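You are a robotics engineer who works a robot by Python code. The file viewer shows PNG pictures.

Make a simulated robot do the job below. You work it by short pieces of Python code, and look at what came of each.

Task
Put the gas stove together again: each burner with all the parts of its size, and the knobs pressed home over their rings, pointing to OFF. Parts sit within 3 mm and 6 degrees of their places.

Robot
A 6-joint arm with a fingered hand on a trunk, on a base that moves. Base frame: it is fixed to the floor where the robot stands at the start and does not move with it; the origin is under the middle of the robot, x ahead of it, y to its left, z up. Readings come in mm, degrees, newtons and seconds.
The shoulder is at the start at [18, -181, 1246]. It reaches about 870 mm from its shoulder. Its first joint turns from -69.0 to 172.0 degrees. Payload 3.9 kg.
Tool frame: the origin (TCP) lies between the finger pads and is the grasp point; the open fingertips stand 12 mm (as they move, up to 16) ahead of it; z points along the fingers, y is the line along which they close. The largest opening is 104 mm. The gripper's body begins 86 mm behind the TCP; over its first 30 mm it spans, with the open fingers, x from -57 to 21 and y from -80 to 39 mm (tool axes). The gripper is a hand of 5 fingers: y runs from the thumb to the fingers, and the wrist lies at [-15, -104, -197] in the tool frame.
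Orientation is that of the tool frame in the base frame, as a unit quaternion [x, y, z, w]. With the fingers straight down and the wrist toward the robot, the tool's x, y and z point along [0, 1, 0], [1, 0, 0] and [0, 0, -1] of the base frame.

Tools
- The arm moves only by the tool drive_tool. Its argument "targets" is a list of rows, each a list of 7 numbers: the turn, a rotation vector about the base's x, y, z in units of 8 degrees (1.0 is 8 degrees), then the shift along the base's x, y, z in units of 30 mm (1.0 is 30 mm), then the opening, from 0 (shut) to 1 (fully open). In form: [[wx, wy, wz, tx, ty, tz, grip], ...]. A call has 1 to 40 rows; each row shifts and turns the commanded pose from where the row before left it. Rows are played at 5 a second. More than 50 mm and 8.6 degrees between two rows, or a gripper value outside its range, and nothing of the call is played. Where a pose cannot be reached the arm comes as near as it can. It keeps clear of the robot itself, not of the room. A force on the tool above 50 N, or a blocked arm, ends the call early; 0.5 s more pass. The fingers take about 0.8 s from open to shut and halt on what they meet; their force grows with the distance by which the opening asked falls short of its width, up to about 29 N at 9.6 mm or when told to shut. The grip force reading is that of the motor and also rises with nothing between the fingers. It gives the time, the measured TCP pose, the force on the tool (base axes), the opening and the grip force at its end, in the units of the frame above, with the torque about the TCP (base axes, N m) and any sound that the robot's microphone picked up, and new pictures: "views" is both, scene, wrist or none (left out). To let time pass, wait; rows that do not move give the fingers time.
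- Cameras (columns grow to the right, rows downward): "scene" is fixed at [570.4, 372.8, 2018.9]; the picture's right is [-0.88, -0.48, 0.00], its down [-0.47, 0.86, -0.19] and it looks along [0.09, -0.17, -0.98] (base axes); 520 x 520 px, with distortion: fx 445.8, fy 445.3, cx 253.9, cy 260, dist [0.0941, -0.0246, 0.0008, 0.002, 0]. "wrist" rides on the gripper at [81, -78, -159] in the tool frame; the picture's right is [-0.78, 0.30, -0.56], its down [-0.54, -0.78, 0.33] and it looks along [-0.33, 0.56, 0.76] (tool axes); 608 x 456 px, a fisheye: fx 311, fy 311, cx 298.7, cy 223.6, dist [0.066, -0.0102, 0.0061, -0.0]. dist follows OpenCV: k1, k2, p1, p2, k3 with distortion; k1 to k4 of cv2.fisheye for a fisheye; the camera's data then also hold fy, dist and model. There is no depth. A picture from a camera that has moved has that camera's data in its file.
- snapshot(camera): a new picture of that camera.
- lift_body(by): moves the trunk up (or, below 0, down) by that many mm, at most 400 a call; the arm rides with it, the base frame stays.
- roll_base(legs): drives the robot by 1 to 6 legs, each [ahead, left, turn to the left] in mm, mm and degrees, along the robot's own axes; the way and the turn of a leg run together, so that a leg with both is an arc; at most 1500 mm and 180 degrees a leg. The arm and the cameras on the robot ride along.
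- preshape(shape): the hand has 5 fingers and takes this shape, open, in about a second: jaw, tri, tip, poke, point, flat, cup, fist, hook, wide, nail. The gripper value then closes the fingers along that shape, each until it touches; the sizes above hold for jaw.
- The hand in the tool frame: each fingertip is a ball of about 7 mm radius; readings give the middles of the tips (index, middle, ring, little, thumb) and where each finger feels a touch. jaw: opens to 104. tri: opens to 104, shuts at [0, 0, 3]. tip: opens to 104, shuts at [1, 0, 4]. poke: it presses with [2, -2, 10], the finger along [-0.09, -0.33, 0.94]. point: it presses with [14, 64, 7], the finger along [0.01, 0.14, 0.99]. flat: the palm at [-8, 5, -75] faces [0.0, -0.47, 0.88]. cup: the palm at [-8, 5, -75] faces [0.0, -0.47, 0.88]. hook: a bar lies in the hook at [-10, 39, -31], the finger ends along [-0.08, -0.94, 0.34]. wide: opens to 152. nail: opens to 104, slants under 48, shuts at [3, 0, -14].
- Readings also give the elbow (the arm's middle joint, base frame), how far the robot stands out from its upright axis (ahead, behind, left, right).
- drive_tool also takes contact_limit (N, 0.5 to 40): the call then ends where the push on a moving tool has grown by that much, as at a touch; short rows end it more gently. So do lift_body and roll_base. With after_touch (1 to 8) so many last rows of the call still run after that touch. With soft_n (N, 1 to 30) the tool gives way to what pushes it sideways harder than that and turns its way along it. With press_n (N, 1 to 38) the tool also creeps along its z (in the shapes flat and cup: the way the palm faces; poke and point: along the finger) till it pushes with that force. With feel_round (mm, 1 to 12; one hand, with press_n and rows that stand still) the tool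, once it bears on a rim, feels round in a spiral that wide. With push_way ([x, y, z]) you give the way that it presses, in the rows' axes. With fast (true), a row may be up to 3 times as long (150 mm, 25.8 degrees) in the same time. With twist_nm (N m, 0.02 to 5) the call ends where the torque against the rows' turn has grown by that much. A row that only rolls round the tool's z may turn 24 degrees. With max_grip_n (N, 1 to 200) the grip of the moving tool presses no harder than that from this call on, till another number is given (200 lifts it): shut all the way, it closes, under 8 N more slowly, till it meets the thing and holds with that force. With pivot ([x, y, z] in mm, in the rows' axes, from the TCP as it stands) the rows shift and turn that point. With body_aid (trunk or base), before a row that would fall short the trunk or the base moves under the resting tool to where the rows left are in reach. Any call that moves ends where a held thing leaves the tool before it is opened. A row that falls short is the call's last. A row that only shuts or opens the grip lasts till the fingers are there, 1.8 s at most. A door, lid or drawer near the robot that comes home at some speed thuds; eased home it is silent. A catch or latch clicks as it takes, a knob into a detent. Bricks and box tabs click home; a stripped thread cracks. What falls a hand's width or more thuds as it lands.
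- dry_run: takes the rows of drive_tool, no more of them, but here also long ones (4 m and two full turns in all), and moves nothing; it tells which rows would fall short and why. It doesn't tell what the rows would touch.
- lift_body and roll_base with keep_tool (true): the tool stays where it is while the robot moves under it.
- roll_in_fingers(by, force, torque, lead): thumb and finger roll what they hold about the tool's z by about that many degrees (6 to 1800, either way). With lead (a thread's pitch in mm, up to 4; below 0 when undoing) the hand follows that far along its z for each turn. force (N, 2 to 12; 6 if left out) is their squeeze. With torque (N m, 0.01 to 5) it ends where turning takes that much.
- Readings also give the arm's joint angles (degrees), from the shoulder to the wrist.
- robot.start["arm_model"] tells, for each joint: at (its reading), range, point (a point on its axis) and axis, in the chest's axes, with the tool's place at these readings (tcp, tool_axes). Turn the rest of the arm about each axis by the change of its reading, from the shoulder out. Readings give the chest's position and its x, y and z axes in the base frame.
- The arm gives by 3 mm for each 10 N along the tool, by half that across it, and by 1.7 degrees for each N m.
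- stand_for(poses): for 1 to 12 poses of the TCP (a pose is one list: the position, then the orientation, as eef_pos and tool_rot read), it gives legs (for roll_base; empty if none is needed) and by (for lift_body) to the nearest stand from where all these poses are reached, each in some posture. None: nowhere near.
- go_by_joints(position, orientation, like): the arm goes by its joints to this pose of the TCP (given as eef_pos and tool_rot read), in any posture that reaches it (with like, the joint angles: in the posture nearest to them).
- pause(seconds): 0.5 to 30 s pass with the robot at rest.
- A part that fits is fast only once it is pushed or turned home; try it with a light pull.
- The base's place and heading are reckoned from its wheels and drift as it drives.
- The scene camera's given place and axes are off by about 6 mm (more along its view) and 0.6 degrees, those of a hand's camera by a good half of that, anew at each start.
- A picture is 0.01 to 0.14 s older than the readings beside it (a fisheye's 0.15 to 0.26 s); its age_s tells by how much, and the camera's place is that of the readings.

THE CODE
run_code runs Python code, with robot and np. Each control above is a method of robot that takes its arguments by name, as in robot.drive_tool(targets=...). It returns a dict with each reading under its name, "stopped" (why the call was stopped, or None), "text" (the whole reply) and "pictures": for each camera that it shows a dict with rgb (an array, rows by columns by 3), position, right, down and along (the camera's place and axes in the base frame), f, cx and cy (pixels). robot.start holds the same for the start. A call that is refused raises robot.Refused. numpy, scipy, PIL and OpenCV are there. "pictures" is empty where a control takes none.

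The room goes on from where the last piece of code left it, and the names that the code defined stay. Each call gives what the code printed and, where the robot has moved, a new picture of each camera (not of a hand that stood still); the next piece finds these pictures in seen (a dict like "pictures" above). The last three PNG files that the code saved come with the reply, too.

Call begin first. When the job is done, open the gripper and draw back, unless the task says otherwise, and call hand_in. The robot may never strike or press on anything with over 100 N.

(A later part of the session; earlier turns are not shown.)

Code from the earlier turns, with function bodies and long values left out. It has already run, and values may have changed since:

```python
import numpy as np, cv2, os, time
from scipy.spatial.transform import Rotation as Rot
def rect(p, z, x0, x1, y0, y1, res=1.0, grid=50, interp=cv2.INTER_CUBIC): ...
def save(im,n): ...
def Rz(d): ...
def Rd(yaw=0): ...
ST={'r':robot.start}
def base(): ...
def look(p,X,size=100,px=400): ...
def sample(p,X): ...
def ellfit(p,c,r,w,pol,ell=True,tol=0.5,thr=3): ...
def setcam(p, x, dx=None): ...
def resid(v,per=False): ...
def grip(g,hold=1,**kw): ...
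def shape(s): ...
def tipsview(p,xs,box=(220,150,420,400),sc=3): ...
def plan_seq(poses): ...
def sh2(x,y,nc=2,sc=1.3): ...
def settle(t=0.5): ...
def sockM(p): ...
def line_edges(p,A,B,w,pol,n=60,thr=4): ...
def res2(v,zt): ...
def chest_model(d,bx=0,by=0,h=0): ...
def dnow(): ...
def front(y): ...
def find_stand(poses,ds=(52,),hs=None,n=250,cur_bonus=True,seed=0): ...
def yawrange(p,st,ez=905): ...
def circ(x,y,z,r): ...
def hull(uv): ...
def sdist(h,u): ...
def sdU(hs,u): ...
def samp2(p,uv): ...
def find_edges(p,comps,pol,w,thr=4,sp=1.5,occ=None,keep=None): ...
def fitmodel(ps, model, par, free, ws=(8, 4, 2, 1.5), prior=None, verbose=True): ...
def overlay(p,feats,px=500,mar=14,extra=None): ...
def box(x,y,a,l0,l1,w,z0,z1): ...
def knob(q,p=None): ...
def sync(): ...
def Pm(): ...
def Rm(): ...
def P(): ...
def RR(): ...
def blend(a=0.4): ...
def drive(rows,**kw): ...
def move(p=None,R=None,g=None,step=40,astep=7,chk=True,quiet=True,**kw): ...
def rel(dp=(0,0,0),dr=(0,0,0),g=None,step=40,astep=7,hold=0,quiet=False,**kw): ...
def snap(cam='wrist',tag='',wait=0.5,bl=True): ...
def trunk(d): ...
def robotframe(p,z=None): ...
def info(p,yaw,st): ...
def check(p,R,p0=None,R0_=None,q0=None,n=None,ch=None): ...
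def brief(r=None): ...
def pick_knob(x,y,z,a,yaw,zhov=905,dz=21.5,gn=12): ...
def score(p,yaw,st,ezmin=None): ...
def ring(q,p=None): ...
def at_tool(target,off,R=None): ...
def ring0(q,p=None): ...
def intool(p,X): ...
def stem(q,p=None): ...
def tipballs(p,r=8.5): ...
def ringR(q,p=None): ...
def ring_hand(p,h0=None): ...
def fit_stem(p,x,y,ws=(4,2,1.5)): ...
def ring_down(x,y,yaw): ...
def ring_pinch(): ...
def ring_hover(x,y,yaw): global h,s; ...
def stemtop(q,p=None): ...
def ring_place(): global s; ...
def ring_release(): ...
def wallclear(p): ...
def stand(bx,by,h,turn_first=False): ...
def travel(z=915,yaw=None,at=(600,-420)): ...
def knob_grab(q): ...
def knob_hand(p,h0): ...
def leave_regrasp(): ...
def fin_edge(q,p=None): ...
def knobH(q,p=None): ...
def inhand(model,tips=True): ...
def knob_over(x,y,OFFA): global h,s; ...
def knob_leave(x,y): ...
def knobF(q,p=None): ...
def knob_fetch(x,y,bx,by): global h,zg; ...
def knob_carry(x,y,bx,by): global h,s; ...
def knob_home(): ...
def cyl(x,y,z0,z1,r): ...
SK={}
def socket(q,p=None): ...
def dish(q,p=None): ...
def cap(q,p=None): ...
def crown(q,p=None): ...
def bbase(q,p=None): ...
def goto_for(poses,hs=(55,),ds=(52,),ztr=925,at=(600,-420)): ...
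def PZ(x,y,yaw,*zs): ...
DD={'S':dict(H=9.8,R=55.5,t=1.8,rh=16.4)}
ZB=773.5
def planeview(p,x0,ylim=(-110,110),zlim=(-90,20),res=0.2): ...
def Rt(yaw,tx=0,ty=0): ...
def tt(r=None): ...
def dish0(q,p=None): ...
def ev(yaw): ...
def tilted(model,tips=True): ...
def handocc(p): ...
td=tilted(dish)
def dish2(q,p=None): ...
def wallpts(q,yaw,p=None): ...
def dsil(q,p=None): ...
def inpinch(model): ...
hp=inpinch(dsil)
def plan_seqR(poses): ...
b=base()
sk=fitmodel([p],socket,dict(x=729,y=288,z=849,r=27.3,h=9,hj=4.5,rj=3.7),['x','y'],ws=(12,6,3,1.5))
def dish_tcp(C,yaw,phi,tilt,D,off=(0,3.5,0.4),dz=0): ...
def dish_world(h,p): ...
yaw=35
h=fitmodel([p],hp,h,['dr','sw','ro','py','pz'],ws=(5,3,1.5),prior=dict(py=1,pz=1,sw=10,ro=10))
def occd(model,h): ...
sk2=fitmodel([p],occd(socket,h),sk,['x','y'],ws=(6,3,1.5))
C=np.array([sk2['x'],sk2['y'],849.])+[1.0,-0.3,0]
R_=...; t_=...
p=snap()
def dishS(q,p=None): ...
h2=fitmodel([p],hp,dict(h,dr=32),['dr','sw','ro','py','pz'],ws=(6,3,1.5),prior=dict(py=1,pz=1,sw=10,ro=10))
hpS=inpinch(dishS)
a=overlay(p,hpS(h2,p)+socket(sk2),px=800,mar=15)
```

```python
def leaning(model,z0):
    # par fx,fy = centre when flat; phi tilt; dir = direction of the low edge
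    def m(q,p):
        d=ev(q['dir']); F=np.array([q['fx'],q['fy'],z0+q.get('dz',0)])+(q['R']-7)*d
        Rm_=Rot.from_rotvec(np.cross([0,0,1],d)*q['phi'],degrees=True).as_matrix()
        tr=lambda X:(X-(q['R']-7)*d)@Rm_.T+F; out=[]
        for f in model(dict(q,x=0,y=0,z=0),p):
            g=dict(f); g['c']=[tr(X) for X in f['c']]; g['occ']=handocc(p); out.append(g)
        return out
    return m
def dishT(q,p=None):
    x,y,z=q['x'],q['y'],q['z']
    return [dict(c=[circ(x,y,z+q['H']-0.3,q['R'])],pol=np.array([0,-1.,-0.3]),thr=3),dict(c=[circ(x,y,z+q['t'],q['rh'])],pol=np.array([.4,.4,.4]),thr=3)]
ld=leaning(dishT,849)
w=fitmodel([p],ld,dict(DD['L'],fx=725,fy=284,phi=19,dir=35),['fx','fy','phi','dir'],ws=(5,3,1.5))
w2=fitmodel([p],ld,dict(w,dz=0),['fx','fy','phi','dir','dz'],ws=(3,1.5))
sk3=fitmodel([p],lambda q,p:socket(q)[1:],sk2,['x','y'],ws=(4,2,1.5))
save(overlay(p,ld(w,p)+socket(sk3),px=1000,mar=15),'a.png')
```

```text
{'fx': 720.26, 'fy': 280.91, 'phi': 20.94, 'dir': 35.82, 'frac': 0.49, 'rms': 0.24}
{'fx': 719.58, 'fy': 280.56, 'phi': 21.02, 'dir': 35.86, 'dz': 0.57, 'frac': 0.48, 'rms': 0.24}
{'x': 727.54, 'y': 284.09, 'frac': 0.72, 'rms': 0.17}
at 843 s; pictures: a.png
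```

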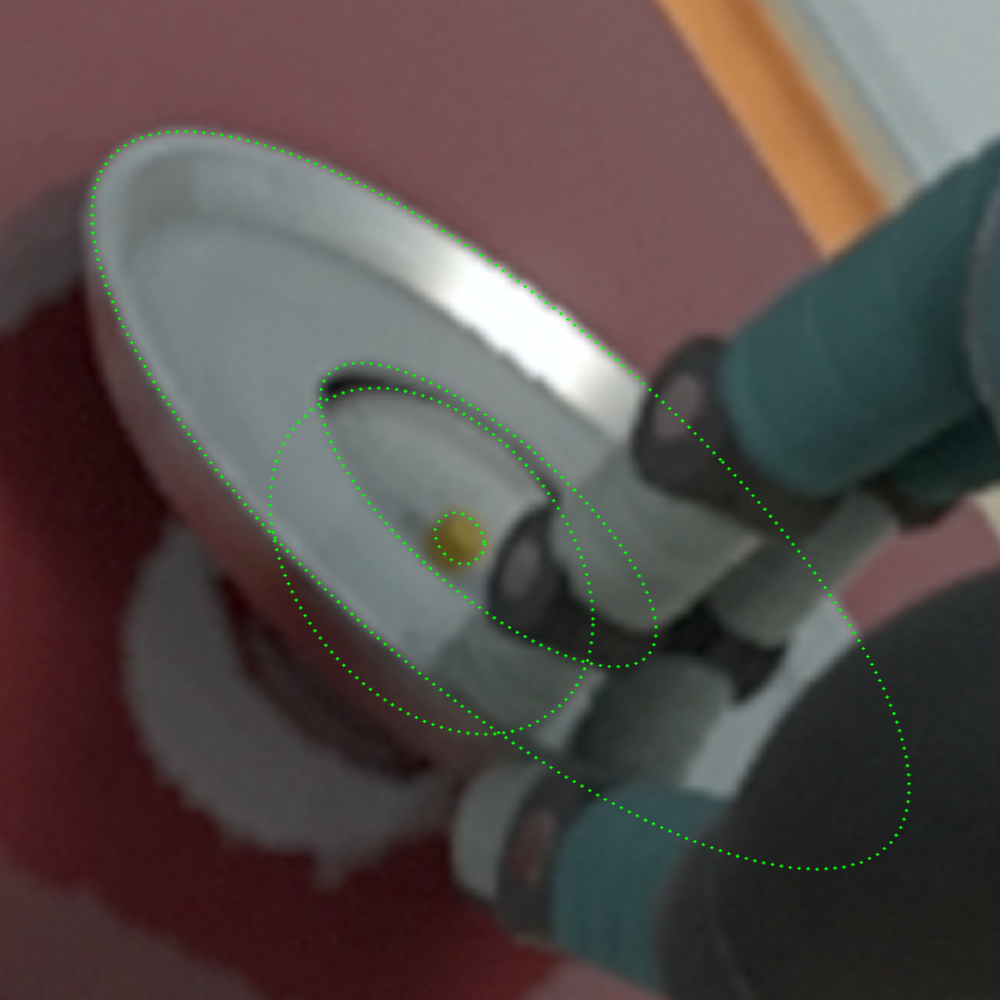

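```python
rel([6.2,2.7,0],step=1.5,quiet=True); p=snap(); tt()
w=fitmodel([p],ld,dict(w,fx=w['fx']+6,fy=w['fy']+2.5),['fx','fy','phi','dir'],ws=(5,3,1.5))
sk3=fitmodel([p],lambda q,p:socket(q)[1:],sk3,['x','y'],ws=(4,2,1.5))
a=overlay(p,ld(w,p)+socket(sk3),px=750,mar=15)
def arc(w,phi2,tilt=None,extra=(0,0,0),step=3):
    L=2*w['R']-7; f=lambda ph:-(L*np.cos(np.radians(ph))-w['H']*np.sin(np.radians(ph)))*ev(w['dir'])+[0,0,L*np.sin(np.radians(ph))+w['H']*np.cos(np.radians(ph))]
    m0=P()+RR()@[0,-1,-1]; R=RR() if tilt is None else Rt(yaw,tilt)
    move(at_tool(m0+f(phi2)-f(w['phi'])+extra,[0,-1,-1],R),R,step=step,astep=2)
    return dict(w,phi=phi2)
if np.hypot(w['fx']-sk3['x'],w['fy']-sk3['y'])<3:
    w=arc(w,12,-15); p=snap(); tt()
    w=fitmodel([p],ld,w,['fx','fy','phi','dir'],ws=(5,3,1.5))
    sk3=fitmodel([p],lambda q,p:socket(q)[1:],sk3,['x','y'],ws=(4,2,1.5))
save(np.hstack([a,overlay(p,ld(w,p)+socket(sk3),px=750,mar=15)]),'a.png')
```

```text
z 900.0 Fz -0.12 gap 0.1 gf 12.1 I(5.6,4.1|1.2,4.8) M(6.1,3.4|2.4,6.4) R(-4.7,-66.2|-) L(-5.6,-71.4|-) T(-6.9,2.7|-1.9,1.9) 
{'fx': 726.06, 'fy': 284.04, 'phi': 20.72, 'dir': 34.74, 'frac': 0.44, 'rms': 0.21}
{'x': 727.59, 'y': 284.68, 'frac': 0.61, 'rms': 0.36}
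  z 883.1 Fz 0.42 gap 0.1 gf 12.4 I(5.6,4.1|3.6,8.8) M(6.1,3.4|2.9,8.7) R(-4.7,-66.2|-) L(-5.6,-71.4|-) T(-7.8,3.4|-3.3,1.7) 
{'fx': 723.89, 'fy': 282.56, 'phi': 12.17, 'dir': 36.23, 'frac': 0.46, 'rms': 0.29}
{'x': 726.29, 'y': 284.84, 'frac': 0.72, 'rms': 0.18}
at 847 s; pictures: scene, wrist, a.png
```

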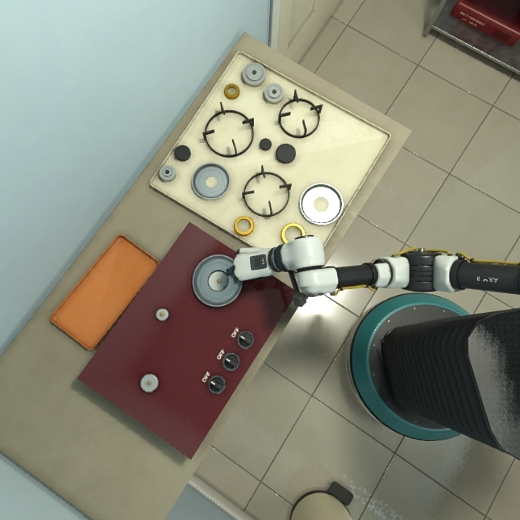

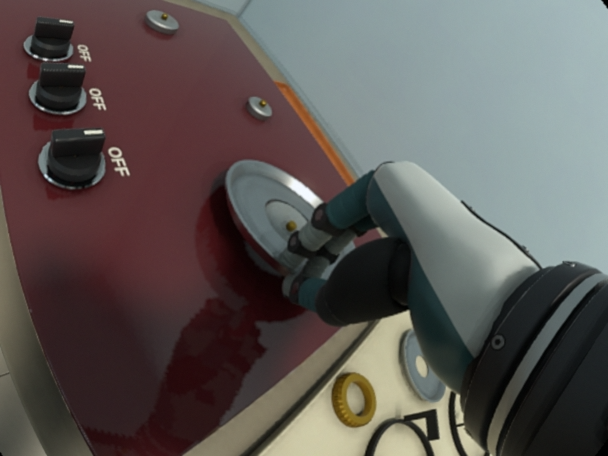

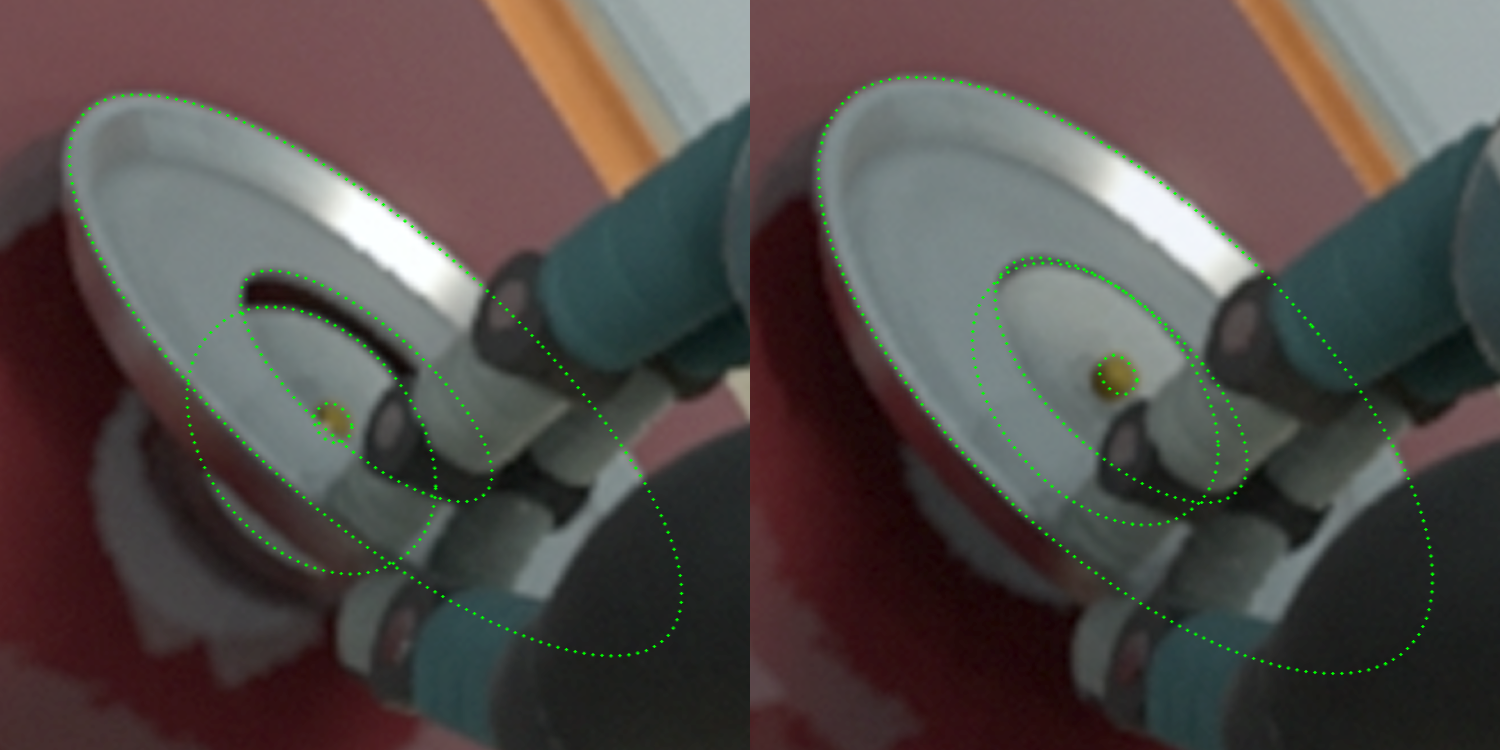

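```python
w=arc(w,9,-22,extra=np.array([2.0,1.9,0]),step=2); p=snap(); tt()
w=fitmodel([p],ld,dict(w,fx=w['fx']+2,fy=w['fy']+2),['fx','fy','phi','dir'],ws=(5,3,1.5))
sk3=fitmodel([p],lambda q,p:socket(q)[1:],sk3,['x','y'],ws=(4,2,1.5))
a=overlay(p,ld(w,p)+socket(sk3),px=750,mar=15)
d=np.array([sk3['x']-w['fx'],sk3['y']-w['fy'],0])-0.5*ev(yaw); print(d)
if np.linalg.norm(d)<3:
    w=arc(w,6.5,-24,extra=d,step=1.5); settle(); tt()
    w=arc(w,4,-26,step=1.5); p=snap(); tt()
    w=fitmodel([p],ld,w,['fx','fy','phi','dir'],ws=(5,3,1.5))
    sk3=fitmodel([p],lambda q,p:socket(q)[1:],sk3,['x','y'],ws=(4,2,1.5))
save(np.hstack([a,overlay(p,ld(w,p)+socket(sk3),px=750,mar=15)]),'a.png')
```

```text
z 876.7 Fz 0.36 gap 0.1 gf 12.3 I(6.3,3.8|1.5,4.7) M(6.1,3.4|3.3,7.2) R(-4.7,-66.2|-) L(-5.6,-71.4|-) T(-7.6,3.9|-2.2,2.7) 
{'fx': 728.43, 'fy': 287.38, 'phi': 8.25, 'dir': 28.59, 'frac': 0.45, 'rms': 0.25}
{'x': 728.07, 'y': 285.92, 'frac': 0.76, 'rms': 0.42}
[-0.77 -1.74  0.  ]
  z 872.3 Fz -0.46 gap 0.1 gf 12.1 I(6.3,3.8|0.8,5.0) M(8.1,3.5|3.8,5.7) R(-4.7,-66.2|-) L(-5.6,-71.4|-) T(-7.6,3.9|-1.4,1.6) 
  z 866.6 Fz 0.32 gap 0.1 gf 12.2 I(6.3,3.8|1.8,6.1) M(8.1,3.5|3.0,6.2) R(-4.7,-66.2|-) L(-5.6,-71.4|-) T(-7.6,3.9|-1.7,1.5) 
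{'fx': 726.52, 'fy': 285.08, 'phi': 4.33, 'dir': 36.7, 'frac': 0.41, 'rms': 0.22}
{'x': 728.46, 'y': 285.14, 'frac': 0.71, 'rms': 0.26}
at 852 s; pictures: scene, wrist, a.png
```

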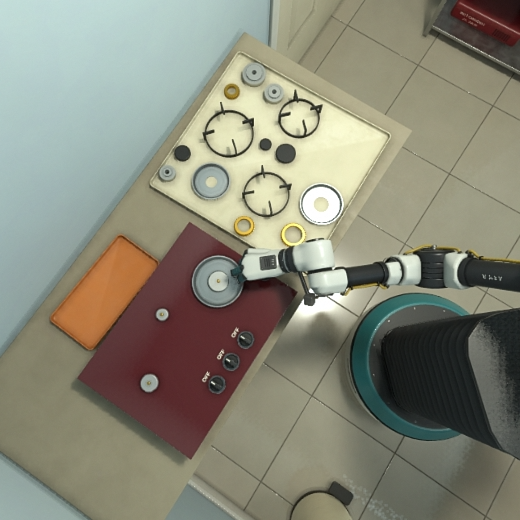

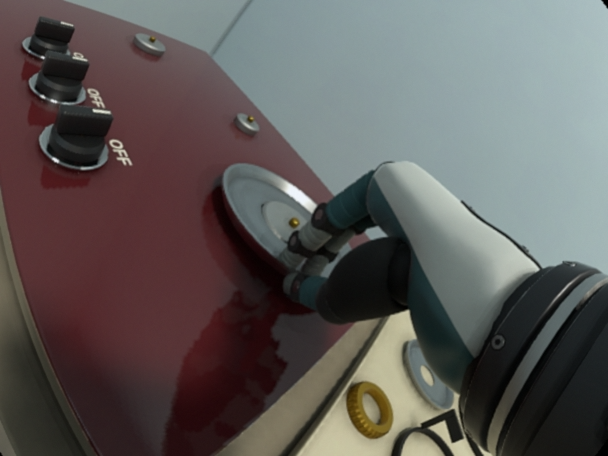

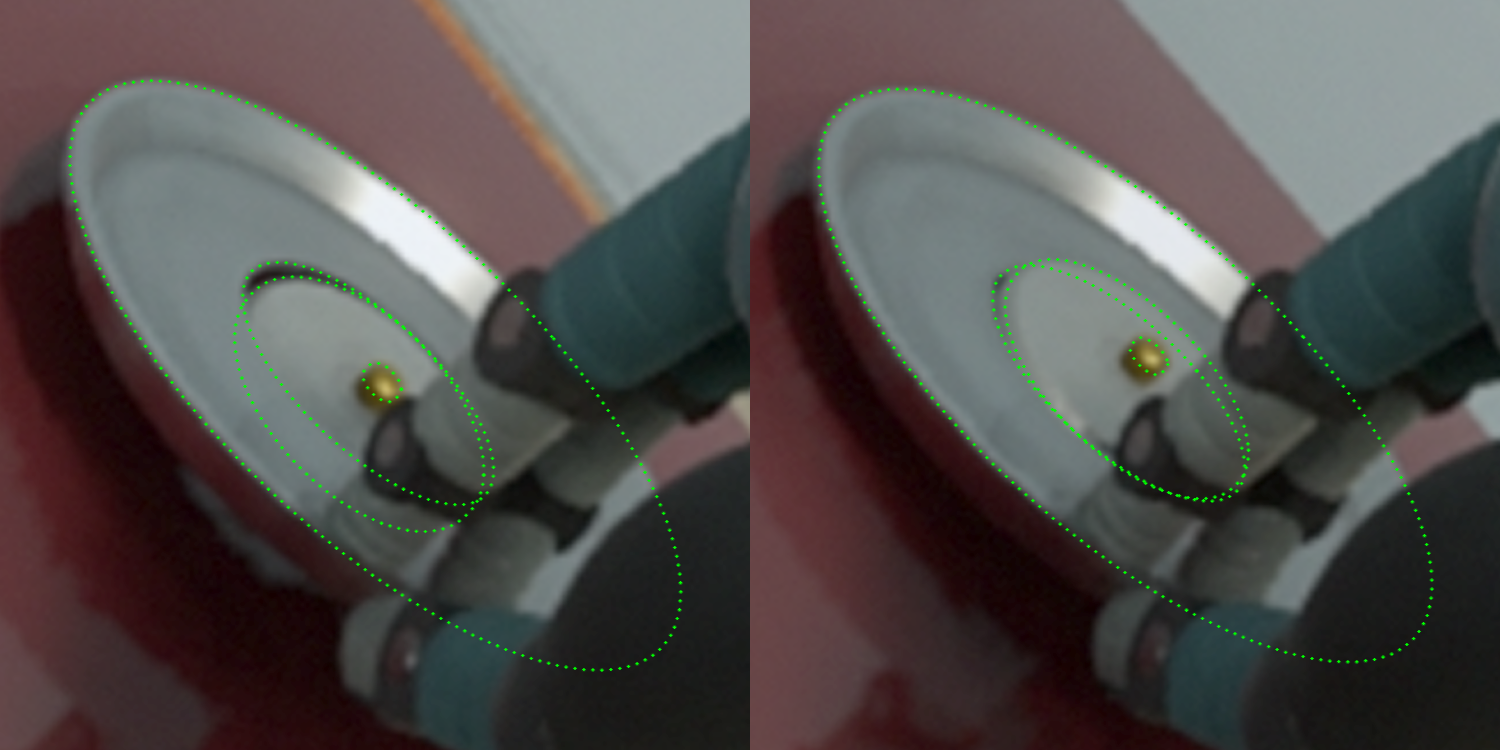

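```python
rel([0,0,-1.8],step=1,quiet=True); settle(); tt()
grip(0.07,hold=2); tt()
rel(RR()@[0,0,-4]+[0,0,2],g=0.14,step=3,quiet=True); tt()
rel(RR()@[0,0,-18]+[0,0,8],step=6,quiet=True)
move(C+np.array([0,0,85])+Rz(35)@[-10,-45,0],Rt(35,0),step=20,astep=6)
p=snap()
def dishF(q,p=None):
    x,y,z=q['x'],q['y'],q['z']
    return [dict(c=[circ(x,y,z+q['H']-0.3,q['R'])],pol=np.array([0,-1.,-0.3]),thr=3)]
tf=tilted(dishF)
d=fitmodel([p],tf,dict(DD['L'],x=727,y=285,z=849,ax=0,ay=0),['x','y','z','ax','ay'],ws=(5,3,1.5))
sk3=fitmodel([p],lambda q,p:socket(q)[1:],sk3,['x','y'],ws=(4,2,1.5))
save(np.hstack([overlay(p,tf(d,p)+socket(sk3),px=750,mar=15),look(p,C+[0,0,8],160,750)]),'a.png')
```

```text
z 864.1 Fz 0.87 gap 0.1 gf 12.3 I(6.3,3.8|3.1,6.6) M(8.1,3.5|3.4,7.1) R(-4.7,-66.2|-) L(-5.6,-71.4|-) T(-7.6,3.9|-2.0,1.9) 
t 854.6 p [675.4, 247.1, 863.9] e [  0.4 -26.2  34.9] F [-0.4, 0.4, 0.3] gap 5.8 gf 0.1  {'mean force': [-0.22, -0.52, 0.06], 'touch': [None, None, None, None, [1.6, -9.2, 8.1]]}
  z 863.9 Fz 0.06 gap 5.8 gf 0.1 I(8.7,3.5|-) M(7.9,3.0|-) R(-4.7,-66.2|-) L(-5.6,-71.4|-) T(-10.3,2.9|-9.2,8.1) 
  z 870.1 Fz -0.8 gap 13.8 gf 0.1 I(14.1,3.6|-) M(13.6,4.2|-) R(-7.0,-57.8|-) L(-7.3,-64.0|-) T(-16.0,3.1|-) 
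{'x': 726.98, 'y': 285.59, 'z': 848.96, 'ax': 0.2, 'ay': -0.02, 'frac': 0.95, 'rms': 0.11}
{'x': 726.42, 'y': 284.86, 'frac': 1.0, 'rms': 0.21}
at 859 s; pictures: scene, wrist, a.png
```

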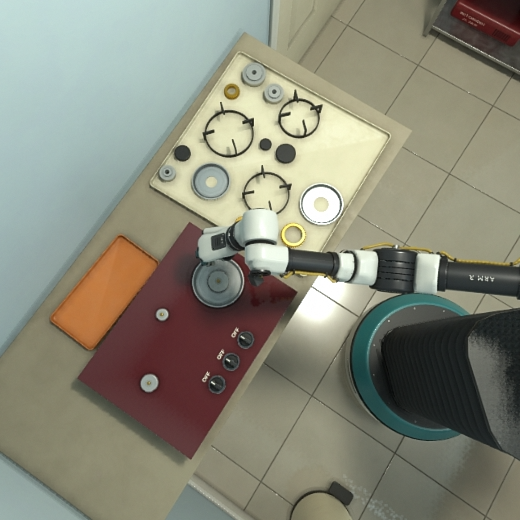

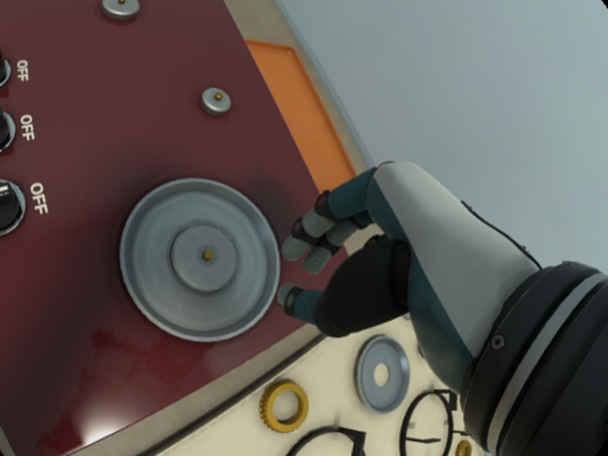

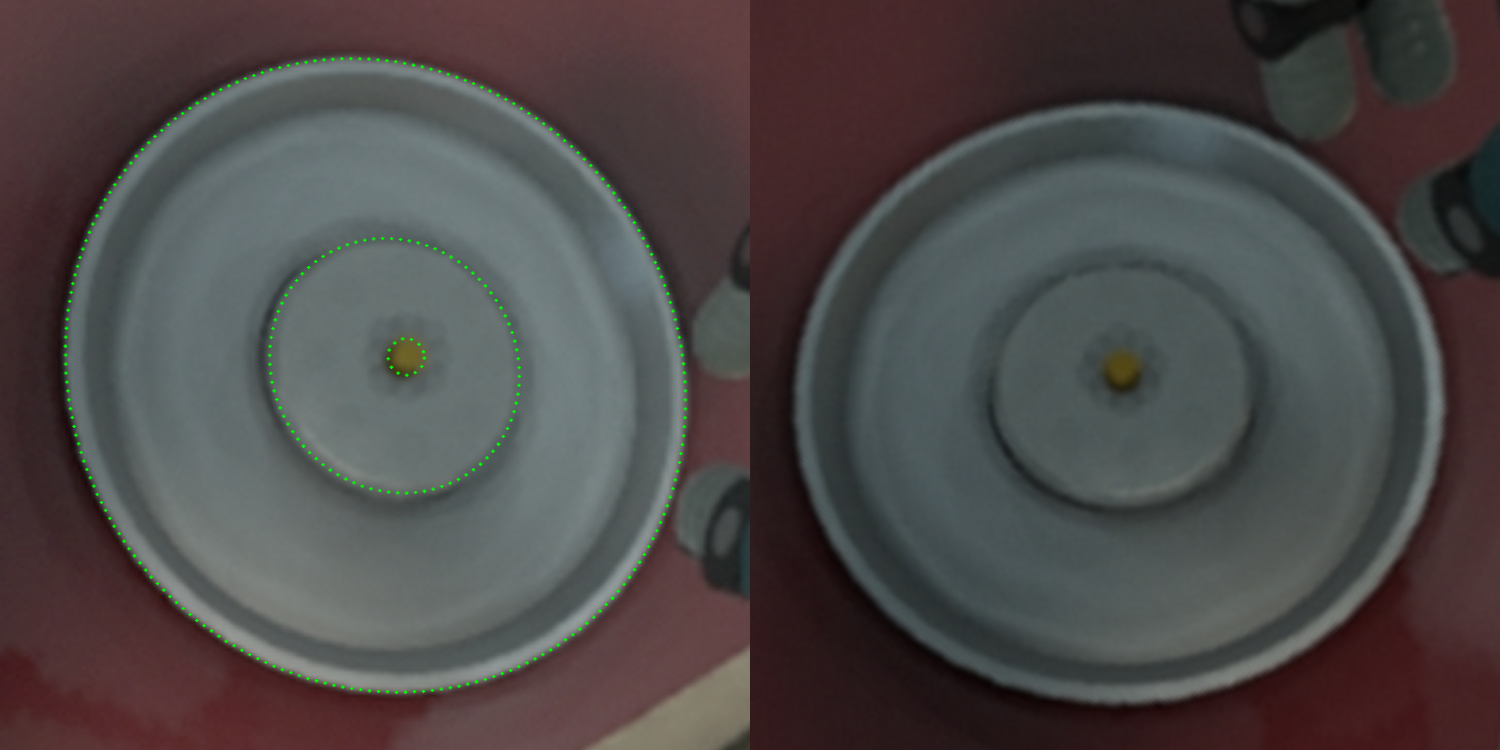

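```python
PL={'L':dict(dish=d,sk=sk3)}
move(robotframe([690,-200,935]),Rd(35),step=25,astep=6)
b=base(); stand(b[0],b[1],15,True)
move([600,-120,860],Rd(0),g=0.05,step=25,astep=6)
p=snap()
qM=fitmodel([p],td,dict(DD['M'],x=589.5,y=-63.6,z=ZB,ax=0,ay=0),['x','y'],ws=(10,5,3,1.5))
qM=fitmodel([p],td,qM,['x','y','z'],ws=(3,1.5))
save(rect(p,ZB+11.5,470,800,-260,120,res=0.4,grid=20),'a.png')
```

```text
base [-48.6 116.2  14.8] t 863.1 p [669.9, 94.9, 935.5] e [ 0.1 -0.1 10.1] F [0.1, -0.8, 0.4] gap 14.2 gf 0.0  
{'x': 590.89, 'y': -64.29, 'frac': 0.97, 'rms': 0.31}
{'x': 590.7, 'y': -64.28, 'z': 774.27, 'frac': 1.0, 'rms': 0.24}
at 867 s; pictures: scene, wrist, a.png
```

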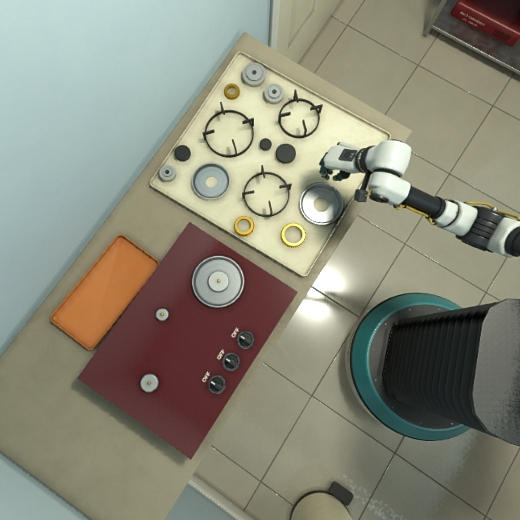

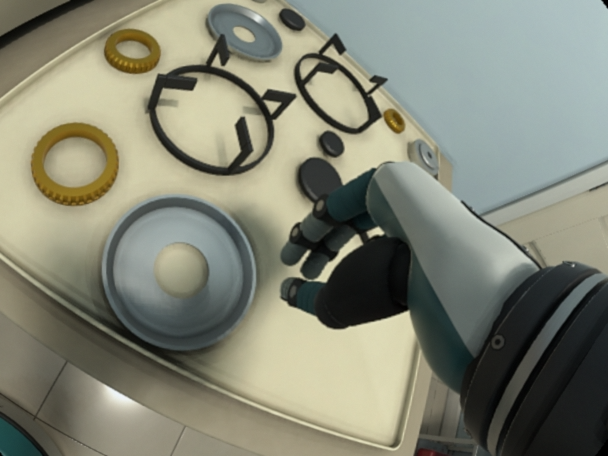

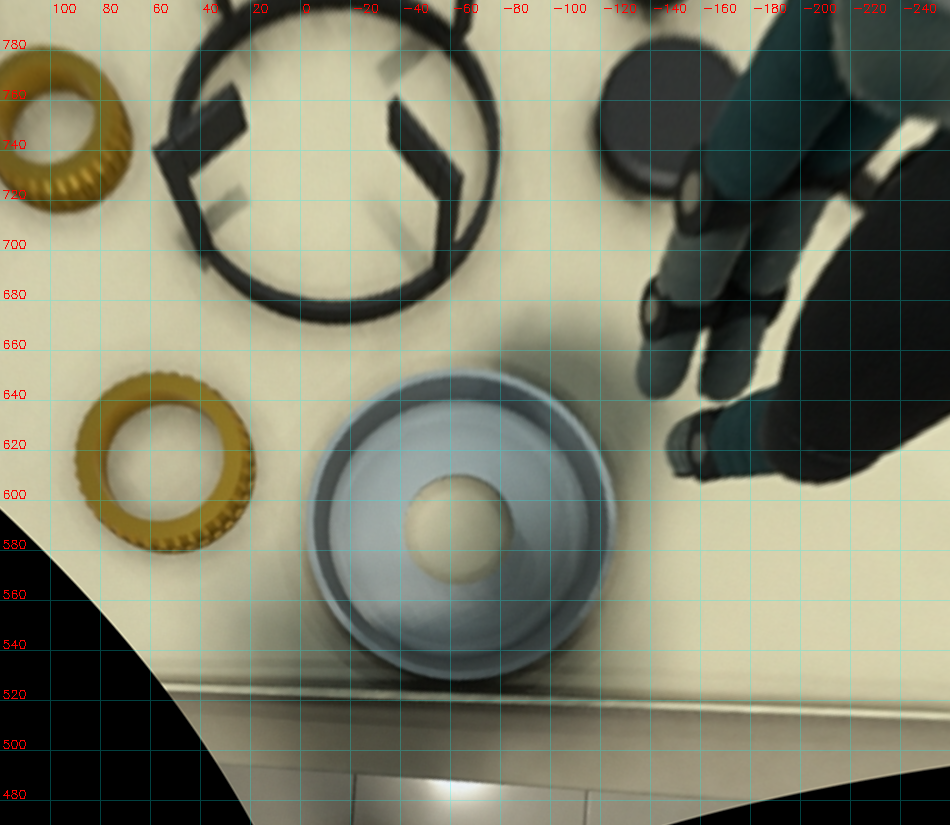

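```python
cM=np.array([qM['x'],qM['y'],0.])
s0=cM+35*ev(-35); Rp=Rd(-30)
move(s0+[0,0,812],Rp,step=20,astep=6)
move(s0+[0,0,791.0],step=4); settle(); tt()
rel(42*ev(-42),step=4,contact_limit=5); settle(); tt()
rel(-4*ev(-42)+[0,0,8],step=4,quiet=True); rel([0,0,25],step=12,quiet=True)
yaw=-3; R1=Rt(yaw,-10); cM=cM+35*ev(-42)
tp=at_tool(cM-(62.4-2.6)*ev(yaw)+[0,0,ZB+8.6],[0,0,3.5],R1)
move(tp+[0,0,30],R1,g=0.13,step=15,astep=6)
p=snap()
qM=fitmodel([p],td,dict(qM,x=cM[0],y=cM[1]),['x','y'],ws=(12,6,3,1.5))
qM=fitmodel([p],td,qM,['x','y','z'],ws=(3,1.5))
save(overlay(p,td(qM,p),px=700,mar=40),'a.png')
```

```text
z 791.0 Fz 0.22 gap 4.7 gf 0.0 I(10.1,3.6|-) M(9.2,4.0|-) R(-7.2,-55.6|-) L(-8.3,-61.4|-) T(-10.0,3.6|-) 
t 873.4 p [650.4, -113.5, 791.7] e [ -0.4  -0.2 -29.7] F [-1.1, -0.5, 2.0] gap 4.7 gf 0.0  {'touch': [None, [-8.9, 18.0, 5.6], None, None, None]}
  z 791.5 Fz 1.97 gap 4.6 gf 0.0 I(10.1,3.6|-) M(9.2,4.1|18.5,6.2) R(-7.2,-55.6|-) L(-8.3,-61.4|-) T(-10.0,3.6|-) 
{'x': 620.29, 'y': -91.54, 'frac': 0.53, 'rms': 0.27}
{'x': 620.71, 'y': -91.6, 'z': 773.84, 'frac': 0.53, 'rms': 0.27}
at 878 s; pictures: scene, wrist, a.png
```

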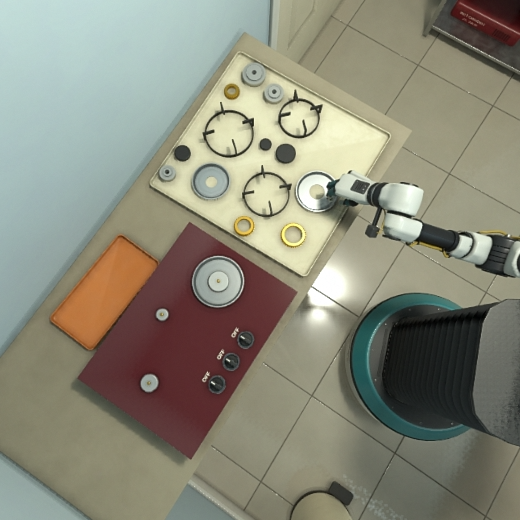

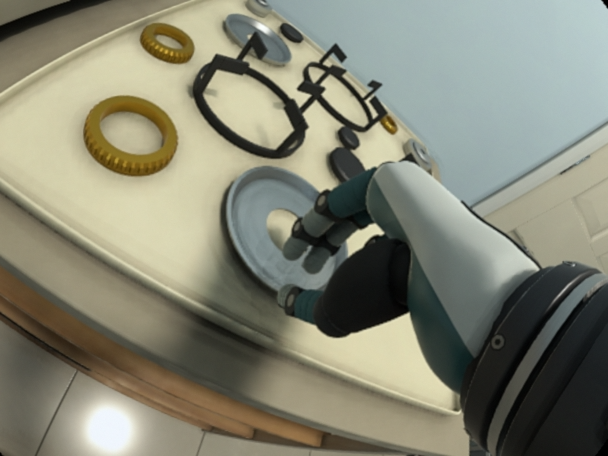

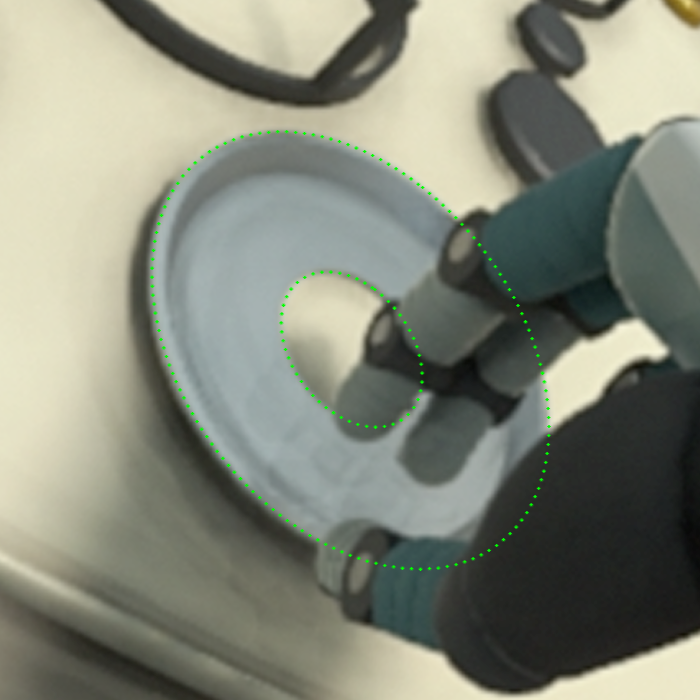

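```python
def held(): T=ST['r'].get('touch'); return bool(T and T[4] and (T[0] or T[1]))
def pinch1(q,yaw):
    R1=Rt(yaw,-10); c=np.array([q['x'],q['y'],ZB])
    tp=at_tool(c-(q['R']-2.4)*ev(yaw)+[0,0,8.6],[0,0,3.5],R1)
    move(tp+[0,0,9],R1,g=0.13,step=8); settle(); blend(); tt()
    move(tp+[0,0,4.5],step=2); settle(); tt()
    grip(0.06,hold=2); tt()
    for k in range(6):
        if ST['r']['mean force'][2]>2.2: break
        rel([0,0,-1.2],step=1.5,quiet=True); settle(); tt()
    grip(0,hold=2,max_grip_n=8); settle(); tt(); assert held()
    f=ST['r']['mean force'][2]
    rel([0,0,max(f,0)/1.3+4],step=1.5,quiet=True); settle(); tt(); assert held()
    rel(1.5*ev(yaw)+[0,0,15],step=1.8,quiet=True); p=snap(); tt(); assert held()
    q=fitmodel([p],td,dict(q,z=q['z']+9,ay=9*np.cos(np.radians(yaw)),ax=-9*np.sin(np.radians(yaw))),['x','y','z','ax','ay'],ws=(4,2,1.5)); print(wallpts(q,yaw))
    save(overlay(p,td(q,p),px=700,mar=40),'a.png'); return q
q=pinch1(qM,yaw)
```

```text
z 793.5 Fz 0.31 gap 14.4 gf 0.1 I(14.3,3.8|-) M(13.3,4.1|-) R(-7.2,-55.6|-) L(-8.3,-61.4|-) T(-14.8,3.3|-) 
  z 791.5 Fz 0.24 gap 14.4 gf 0.0 I(14.3,3.8|-) M(13.3,4.1|-) R(-7.2,-55.6|-) L(-8.3,-61.4|-) T(-14.8,3.3|-) 
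t 882.5 p [557.9, -89.4, 791.6] e [  0.  -10.1  -3. ] F [0.6, -0.1, 0.1] gap 5.0 gf 0.1  {'mean force': [-0.07, 0.3, -0.19]}
  z 791.6 Fz -0.19 gap 5.0 gf 0.1 I(10.9,3.7|-) M(10.0,3.9|-) R(-7.3,-55.6|-) L(-8.3,-61.4|-) T(-11.6,3.6|-) 
  z 789.6 Fz -0.22 gap 7.1 gf 0.1 I(10.1,4.4|-) M(10.0,3.9|-) R(-7.3,-55.6|-) L(-8.3,-61.4|-) T(-11.6,3.6|-) 
  z 788.0 Fz 1.99 gap 7.6 gf 0.0 I(10.1,4.4|-) M(10.0,3.9|-) R(-7.3,-55.6|-) L(-8.3,-61.4|-) T(-10.8,2.9|-14.7,12.0) 
  z 787.8 Fz 4.19 gap 6.9 gf 0.1 I(10.1,4.4|-) M(10.0,3.9|-) R(-7.3,-55.6|-) L(-8.3,-61.4|-) T(-10.1,3.2|-13.8,11.7) 
t 887.1 p [558.8, -89.5, 788.9] e [ -0.1 -10.2  -2.9] F [0.7, -0.9, 3.7] gap 2.2 gf 7.9  {'mean force': [-0.45, 0.1, 3.16], 'touch': [[9.7, 1.1, 6.4], [-10.5, 4.3, 10.4], None, None, [0.0, -3.3, 2.4]]}
  z 788.9 Fz 3.16 gap 2.2 gf 8.5 I(6.4,3.3|0.8,5.7) M(6.9,5.1|4.2,10.0) R(-5.3,-65.8|-) L(-5.8,-70.2|-) T(-8.4,2.0|-3.5,3.1) 
  z 793.3 Fz 0.16 gap 1.9 gf 7.9 I(6.4,3.3|2.0,5.5) M(5.8,4.2|1.9,6.7) R(-5.3,-65.8|-) L(-4.8,-70.5|-) T(-8.4,2.0|-2.1,3.4) 
  z 807.5 Fz 0.04 gap 2.0 gf 7.9 I(6.4,3.3|0.5,5.2) M(5.9,3.7|0.8,5.6) R(-5.0,-66.1|-) L(-4.9,-71.0|-) T(-8.2,2.5|-1.9,4.5) 
{'x': 623.58, 'y': -94.33, 'z': 780.43, 'ax': 0.89, 'ay': 9.74, 'frac': 0.48, 'rms': 0.22}
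{'top': array([-2.6,  1.2,  6.7]), 'foot': array([-2.6,  4.3, 18.9]), 'corner': array([-2.6,  5.9, 17.3]), 'ctr': array([-2.6, 56.4, 37.8])}
at 892 s; pictures: scene, wrist, a.png
```

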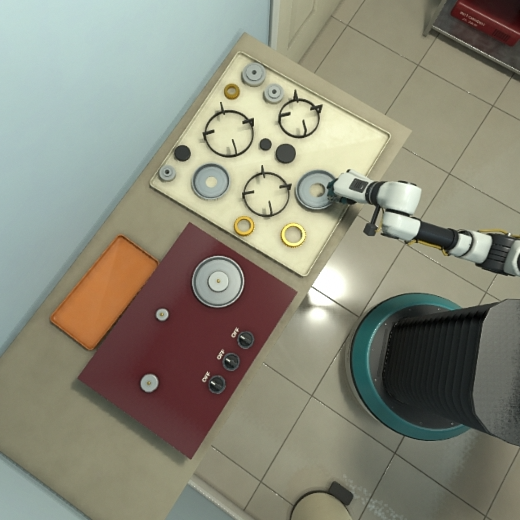

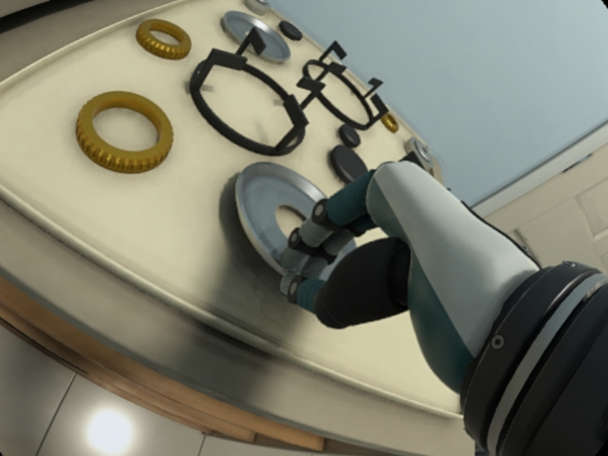

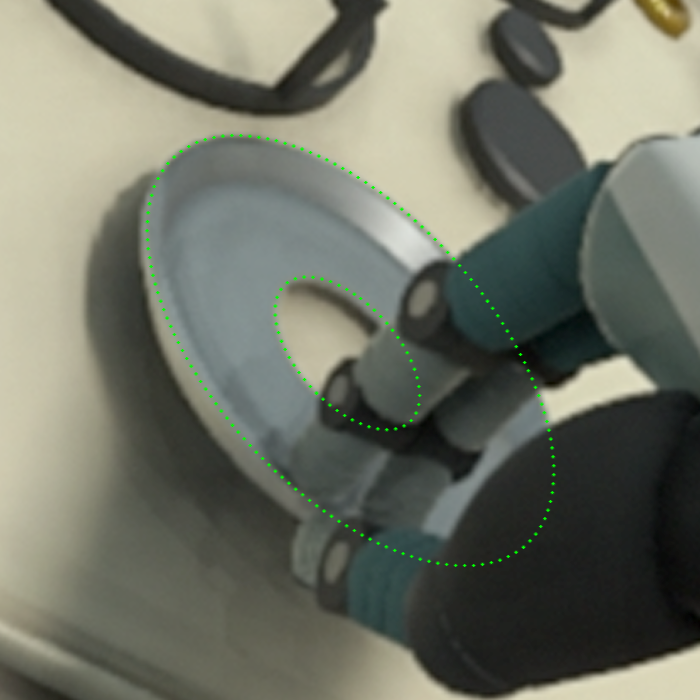

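```python
def regrip(q,yaw,lower):
    rel([0,0,-lower],step=1.2,quiet=True); settle(); sync(); tt()
    p0=P()
    grip(0.15,hold=2)
    R2=Rt(yaw,-27)
    move(p0+0.5*ev(yaw)+[0,0,-1.5],R2,step=5,astep=3)
    grip(0.05,hold=2); tt()
    for k in range(7):
        rel([0,0,-1.2]+0.2*ev(yaw),step=1.3,quiet=True); settle(); tt()
        T=ST['r'].get('touch')
        if (T and (T[0] or T[1])) or ST['r']['mean force'][2]>0.7: break
    grip(0,hold=2,max_grip_n=8); settle(); tt()
    rel([0,0,1.2],step=1.3,quiet=True); grip(0,hold=2,max_grip_n=12)
    p=snap(); tt(); assert held()
    q=fitmodel([p],td,q,['x','y','z','ax','ay'],ws=(6,4,2,1.5)); print(wallpts(q,yaw), 'shift',P()-p0)
    save(np.hstack([overlay(p,td(q,p),px=700,mar=30),look(p,P()+RR()@[0,0,6],70,700)]),'a.png'); return q
sync(); move(P()-33*ev(yaw),step=5); tt(); assert held()
move(P()-34*ev(yaw),step=5); settle(); tt(); assert held()
q=regrip(dict(q,x=q['x']-67,y=q['y']+3.5,z=q['z']-2,ay=7.3),yaw,4.7)
```

```text
z 809.4 Fz 0.2 gap 1.6 gf 8.2 I(6.0,3.3|1.3,4.7) M(6.2,2.7|-0.6,4.7) R(-5.0,-66.1|-) L(-4.9,-71.0|-) T(-8.2,2.5|-1.4,3.8) 
  z 809.7 Fz -0.39 gap 1.6 gf 7.9 I(5.7,2.7|0.4,5.3) M(4.3,3.1|-0.3,5.9) R(-5.0,-66.1|-) L(-4.9,-71.0|-) T(-8.2,2.5|-2.8,4.0) 
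  z 804.1 Fz 0.05 gap 1.5 gf 7.7 I(6.1,3.8|1.8,4.7) M(4.3,3.1|-0.4,5.0) R(-5.0,-66.1|-) L(-4.9,-71.0|-) T(-8.3,2.0|-1.9,3.8) 
t 899.1 p [493.9, -84.7, 804.0] e [  0.  -10.1  -2.8] F [0.2, -0.2, -0.3] gap 16.0 gf 0.1  {'mean force': [0.14, 0.11, 0.07]}
t 902.4 p [495.7, -85.7, 802.7] e [  0.2 -26.9  -3.3] F [0.5, -1.0, 0.0] gap 4.2 gf 0.0  {'mean force': [-0.05, 0.06, 0.21]}
  z 802.7 Fz 0.21 gap 4.2 gf 0.0 I(9.9,5.0|-) M(9.9,3.5|-) R(-7.0,-56.1|-) L(-8.9,-61.7|-) T(-10.4,2.6|-) 
  z 800.8 Fz -0.29 gap 4.2 gf 0.1 I(9.9,5.0|-) M(9.9,3.5|-) R(-7.0,-56.1|-) L(-8.9,-61.7|-) T(-10.4,2.6|-) 
  z 800.0 Fz -0.18 gap 4.2 gf 0.0 I(9.9,5.0|-) M(9.9,3.5|-) R(-7.0,-56.1|-) L(-8.9,-61.7|-) T(-10.4,2.6|-) 
  z 799.6 Fz 0.0 gap 4.2 gf 0.0 I(9.9,5.0|-) M(9.9,3.5|-) R(-7.0,-56.1|-) L(-8.9,-61.7|-) T(-10.4,2.6|-) 
  z 797.9 Fz 0.2 gap 4.2 gf 0.3 I(9.9,5.0|-) M(9.9,3.5|-) R(-7.0,-56.1|-) L(-8.9,-61.7|-) T(-10.4,2.6|-) 
  z 796.8 Fz 1.49 gap 4.2 gf 0.0 I(9.9,5.0|-) M(9.9,3.5|8.5,12.0) R(-7.0,-56.1|-) L(-8.9,-61.7|-) T(-10.4,2.6|-) 
t 908.7 p [494.4, -85.2, 797.2] e [  0.1 -27.   -3.3] F [0.6, -0.5, 2.5] gap 0.0 gf 7.4  {'mean force': [0.19, -0.28, 1.57], 'touch': [[8.8, -0.5, 5.7], [-9.4, 2.7, 8.0], None, None, [-0.2, -3.0, 2.5]]}
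  z 797.1 Fz 2.53 gap 0.0 gf 8.2 I(4.3,3.7|-1.4,4.8) M(6.5,3.9|2.8,8.8) R(-4.7,-64.7|-) L(-6.7,-70.1|-) T(-8.1,4.2|-2.9,2.9) 
t 910.3 p [496.7, -85.8, 798.7] e [  0.2 -27.1  -3.4] F [0.2, 0.9, 3.0] gap 0.0 gf 12.0  {'mean force': [0.23, 0.08, 2.72], 'touch': [[8.9, 0.2, 5.1], [-8.9, 3.6, 5.7], None, None, [0.1, -2.3, 2.9]]}
  z 798.7 Fz 2.37 gap 0.0 gf 11.8 I(5.3,4.4|-0.3,5.0) M(8.6,3.9|4.7,6.2) R(-4.7,-64.7|-) L(-4.5,-70.5|-) T(-6.3,2.9|-1.5,2.8) 
{'x': 558.81, 'y': -80.3, 'z': 780.14, 'ax': 0.06, 'ay': 6.79, 'frac': 0.58, 'rms': 0.29}
{'top': array([8.3, 1.5, 1. ]), 'foot': array([ 8.2,  1.5, 13.6]), 'corner': array([ 8.2,  3.5, 12.5]), 'ctr': array([ 8.3, 47.6, 44.4])} shift [ 2.02 -0.53 -5.94]
at 911 s; pictures: scene, wrist, a.png
```

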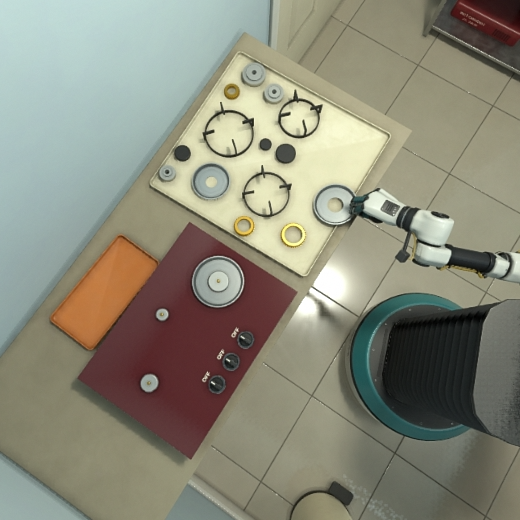

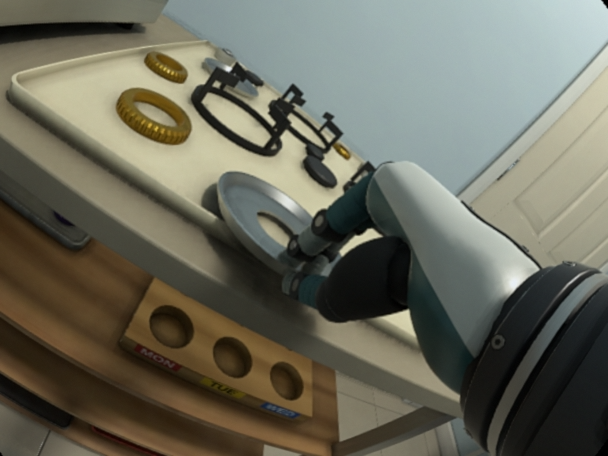

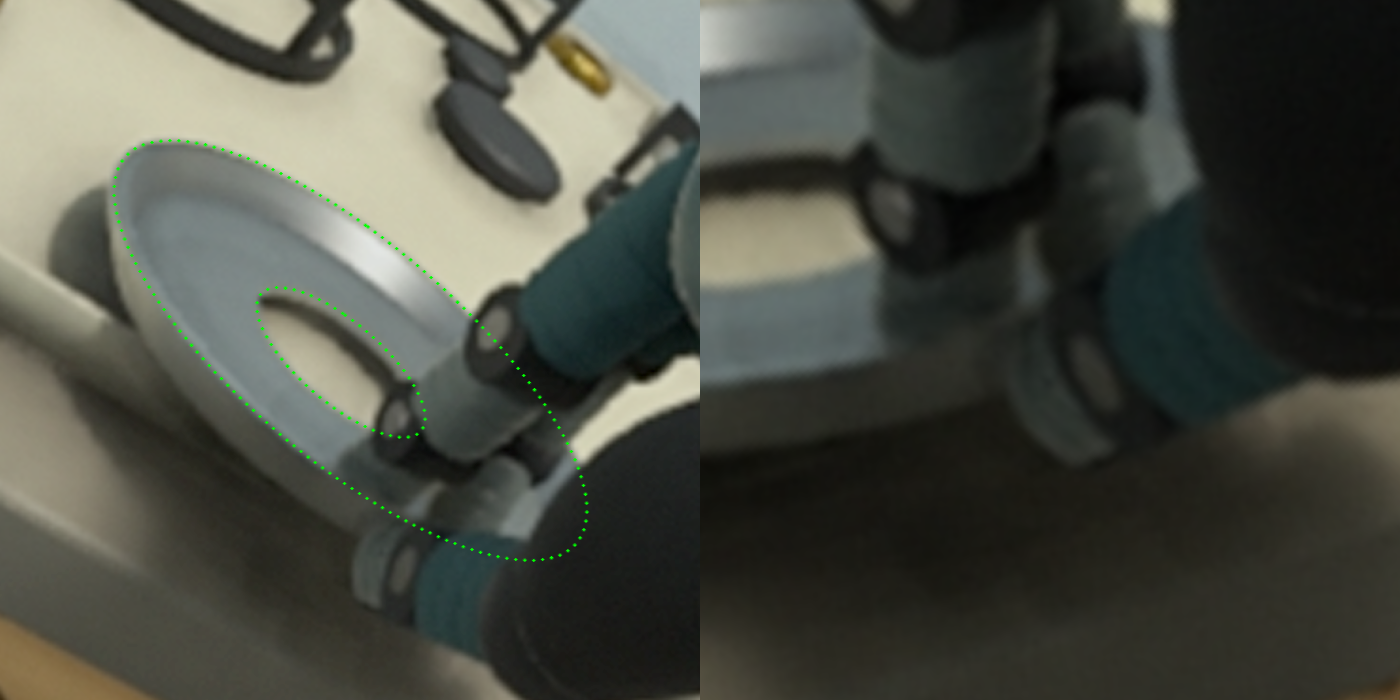

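```python
def hang(D,yaw,phi0=7):
    w=dict(D,phi=phi0,dir=yaw); globals()['yaw']=yaw
    rel([0,0,2],step=1.5,quiet=True)
    for ph,tl in ((14,-27),(22,-24),(32,-17),(42,-10)):
        w=arc(w,ph,tl,step=2.5); settle(); tt(); assert held()
    rel([1.5,0,8],step=1.5,quiet=True)
    h=dict(D,px=0,py=3.5,pz=0.5,dr=52,sw=0,ro=0); ims=[]
    for k in range(3):
        p=snap(wait=1.0); tt()
        h=fitmodel([p],hp,h,['dr','sw','ro','py','pz'],ws=(6,3,1.5),prior=dict(py=1,pz=1,sw=10,ro=10)); ims.append(overlay(p,hp(h,p),px=500,mar=25)); print('   F',dish_world(h,p)['F'])
    save(np.hstack(ims),'a.png'); return h
h=hang(DD['M'],yaw)
```

```text
z 812.8 Fz 0.4 gap 0.0 gf 12.2 I(6.3,5.2|1.1,4.2) M(8.6,3.9|2.7,2.9) R(-4.7,-64.7|-) L(-4.5,-70.5|-) T(-5.8,3.1|-1.0,3.3) 
  z 829.4 Fz -0.57 gap 0.0 gf 11.9 I(6.3,5.2|1.8,4.1) M(8.6,3.9|2.9,2.8) R(-4.7,-64.7|-) L(-4.5,-70.5|-) T(-5.8,3.1|-1.2,4.4) 
  z 845.2 Fz -0.85 gap 0.0 gf 12.2 I(6.3,5.2|1.9,4.0) M(8.6,3.9|2.9,3.3) R(-4.7,-64.7|-) L(-4.5,-70.5|-) T(-5.8,3.1|-1.2,4.4) 
  z 860.5 Fz -0.71 gap 0.0 gf 11.8 I(6.3,5.2|1.6,3.9) M(8.3,2.8|3.6,1.6) R(-4.7,-64.7|-) L(-4.5,-70.5|-) T(-5.8,3.1|-1.0,3.8) 
  z 868.2 Fz -0.54 gap 0.0 gf 11.8 I(6.3,5.2|2.0,4.3) M(7.3,2.7|3.0,1.1) R(-4.7,-64.7|-) L(-4.5,-70.5|-) T(-5.8,3.1|-1.5,3.7) 
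{'dr': 52.23, 'sw': 3.37, 'ro': 4.23, 'py': 3.01, 'pz': 0.63, 'frac': 0.39, 'rms': 0.43}
   F [614.93 -91.34 782.32]
  z 868.2 Fz -0.71 gap 0.0 gf 12.2 I(6.3,5.2|2.3,4.4) M(7.3,2.7|3.1,2.1) R(-4.7,-64.7|-) L(-4.5,-70.5|-) T(-5.8,3.1|-0.7,4.1) 
{'dr': 52.08, 'sw': 3.76, 'ro': 4.53, 'py': 2.83, 'pz': 0.58, 'frac': 0.34, 'rms': 0.47}
   F [614.77 -91.17 782.32]
  z 868.2 Fz -0.8 gap 0.0 gf 11.7 I(6.9,5.1|1.7,4.0) M(7.3,2.7|3.8,2.5) R(-4.7,-64.7|-) L(-4.5,-70.5|-) T(-6.4,3.4|-1.6,3.4) 
{'dr': 52.06, 'sw': 3.04, 'ro': 4.92, 'py': 2.82, 'pz': 0.45, 'frac': 0.34, 'rms': 0.47}
   F [614.54 -92.25 782.23]
at 926 s; pictures: scene, wrist, a.png
```

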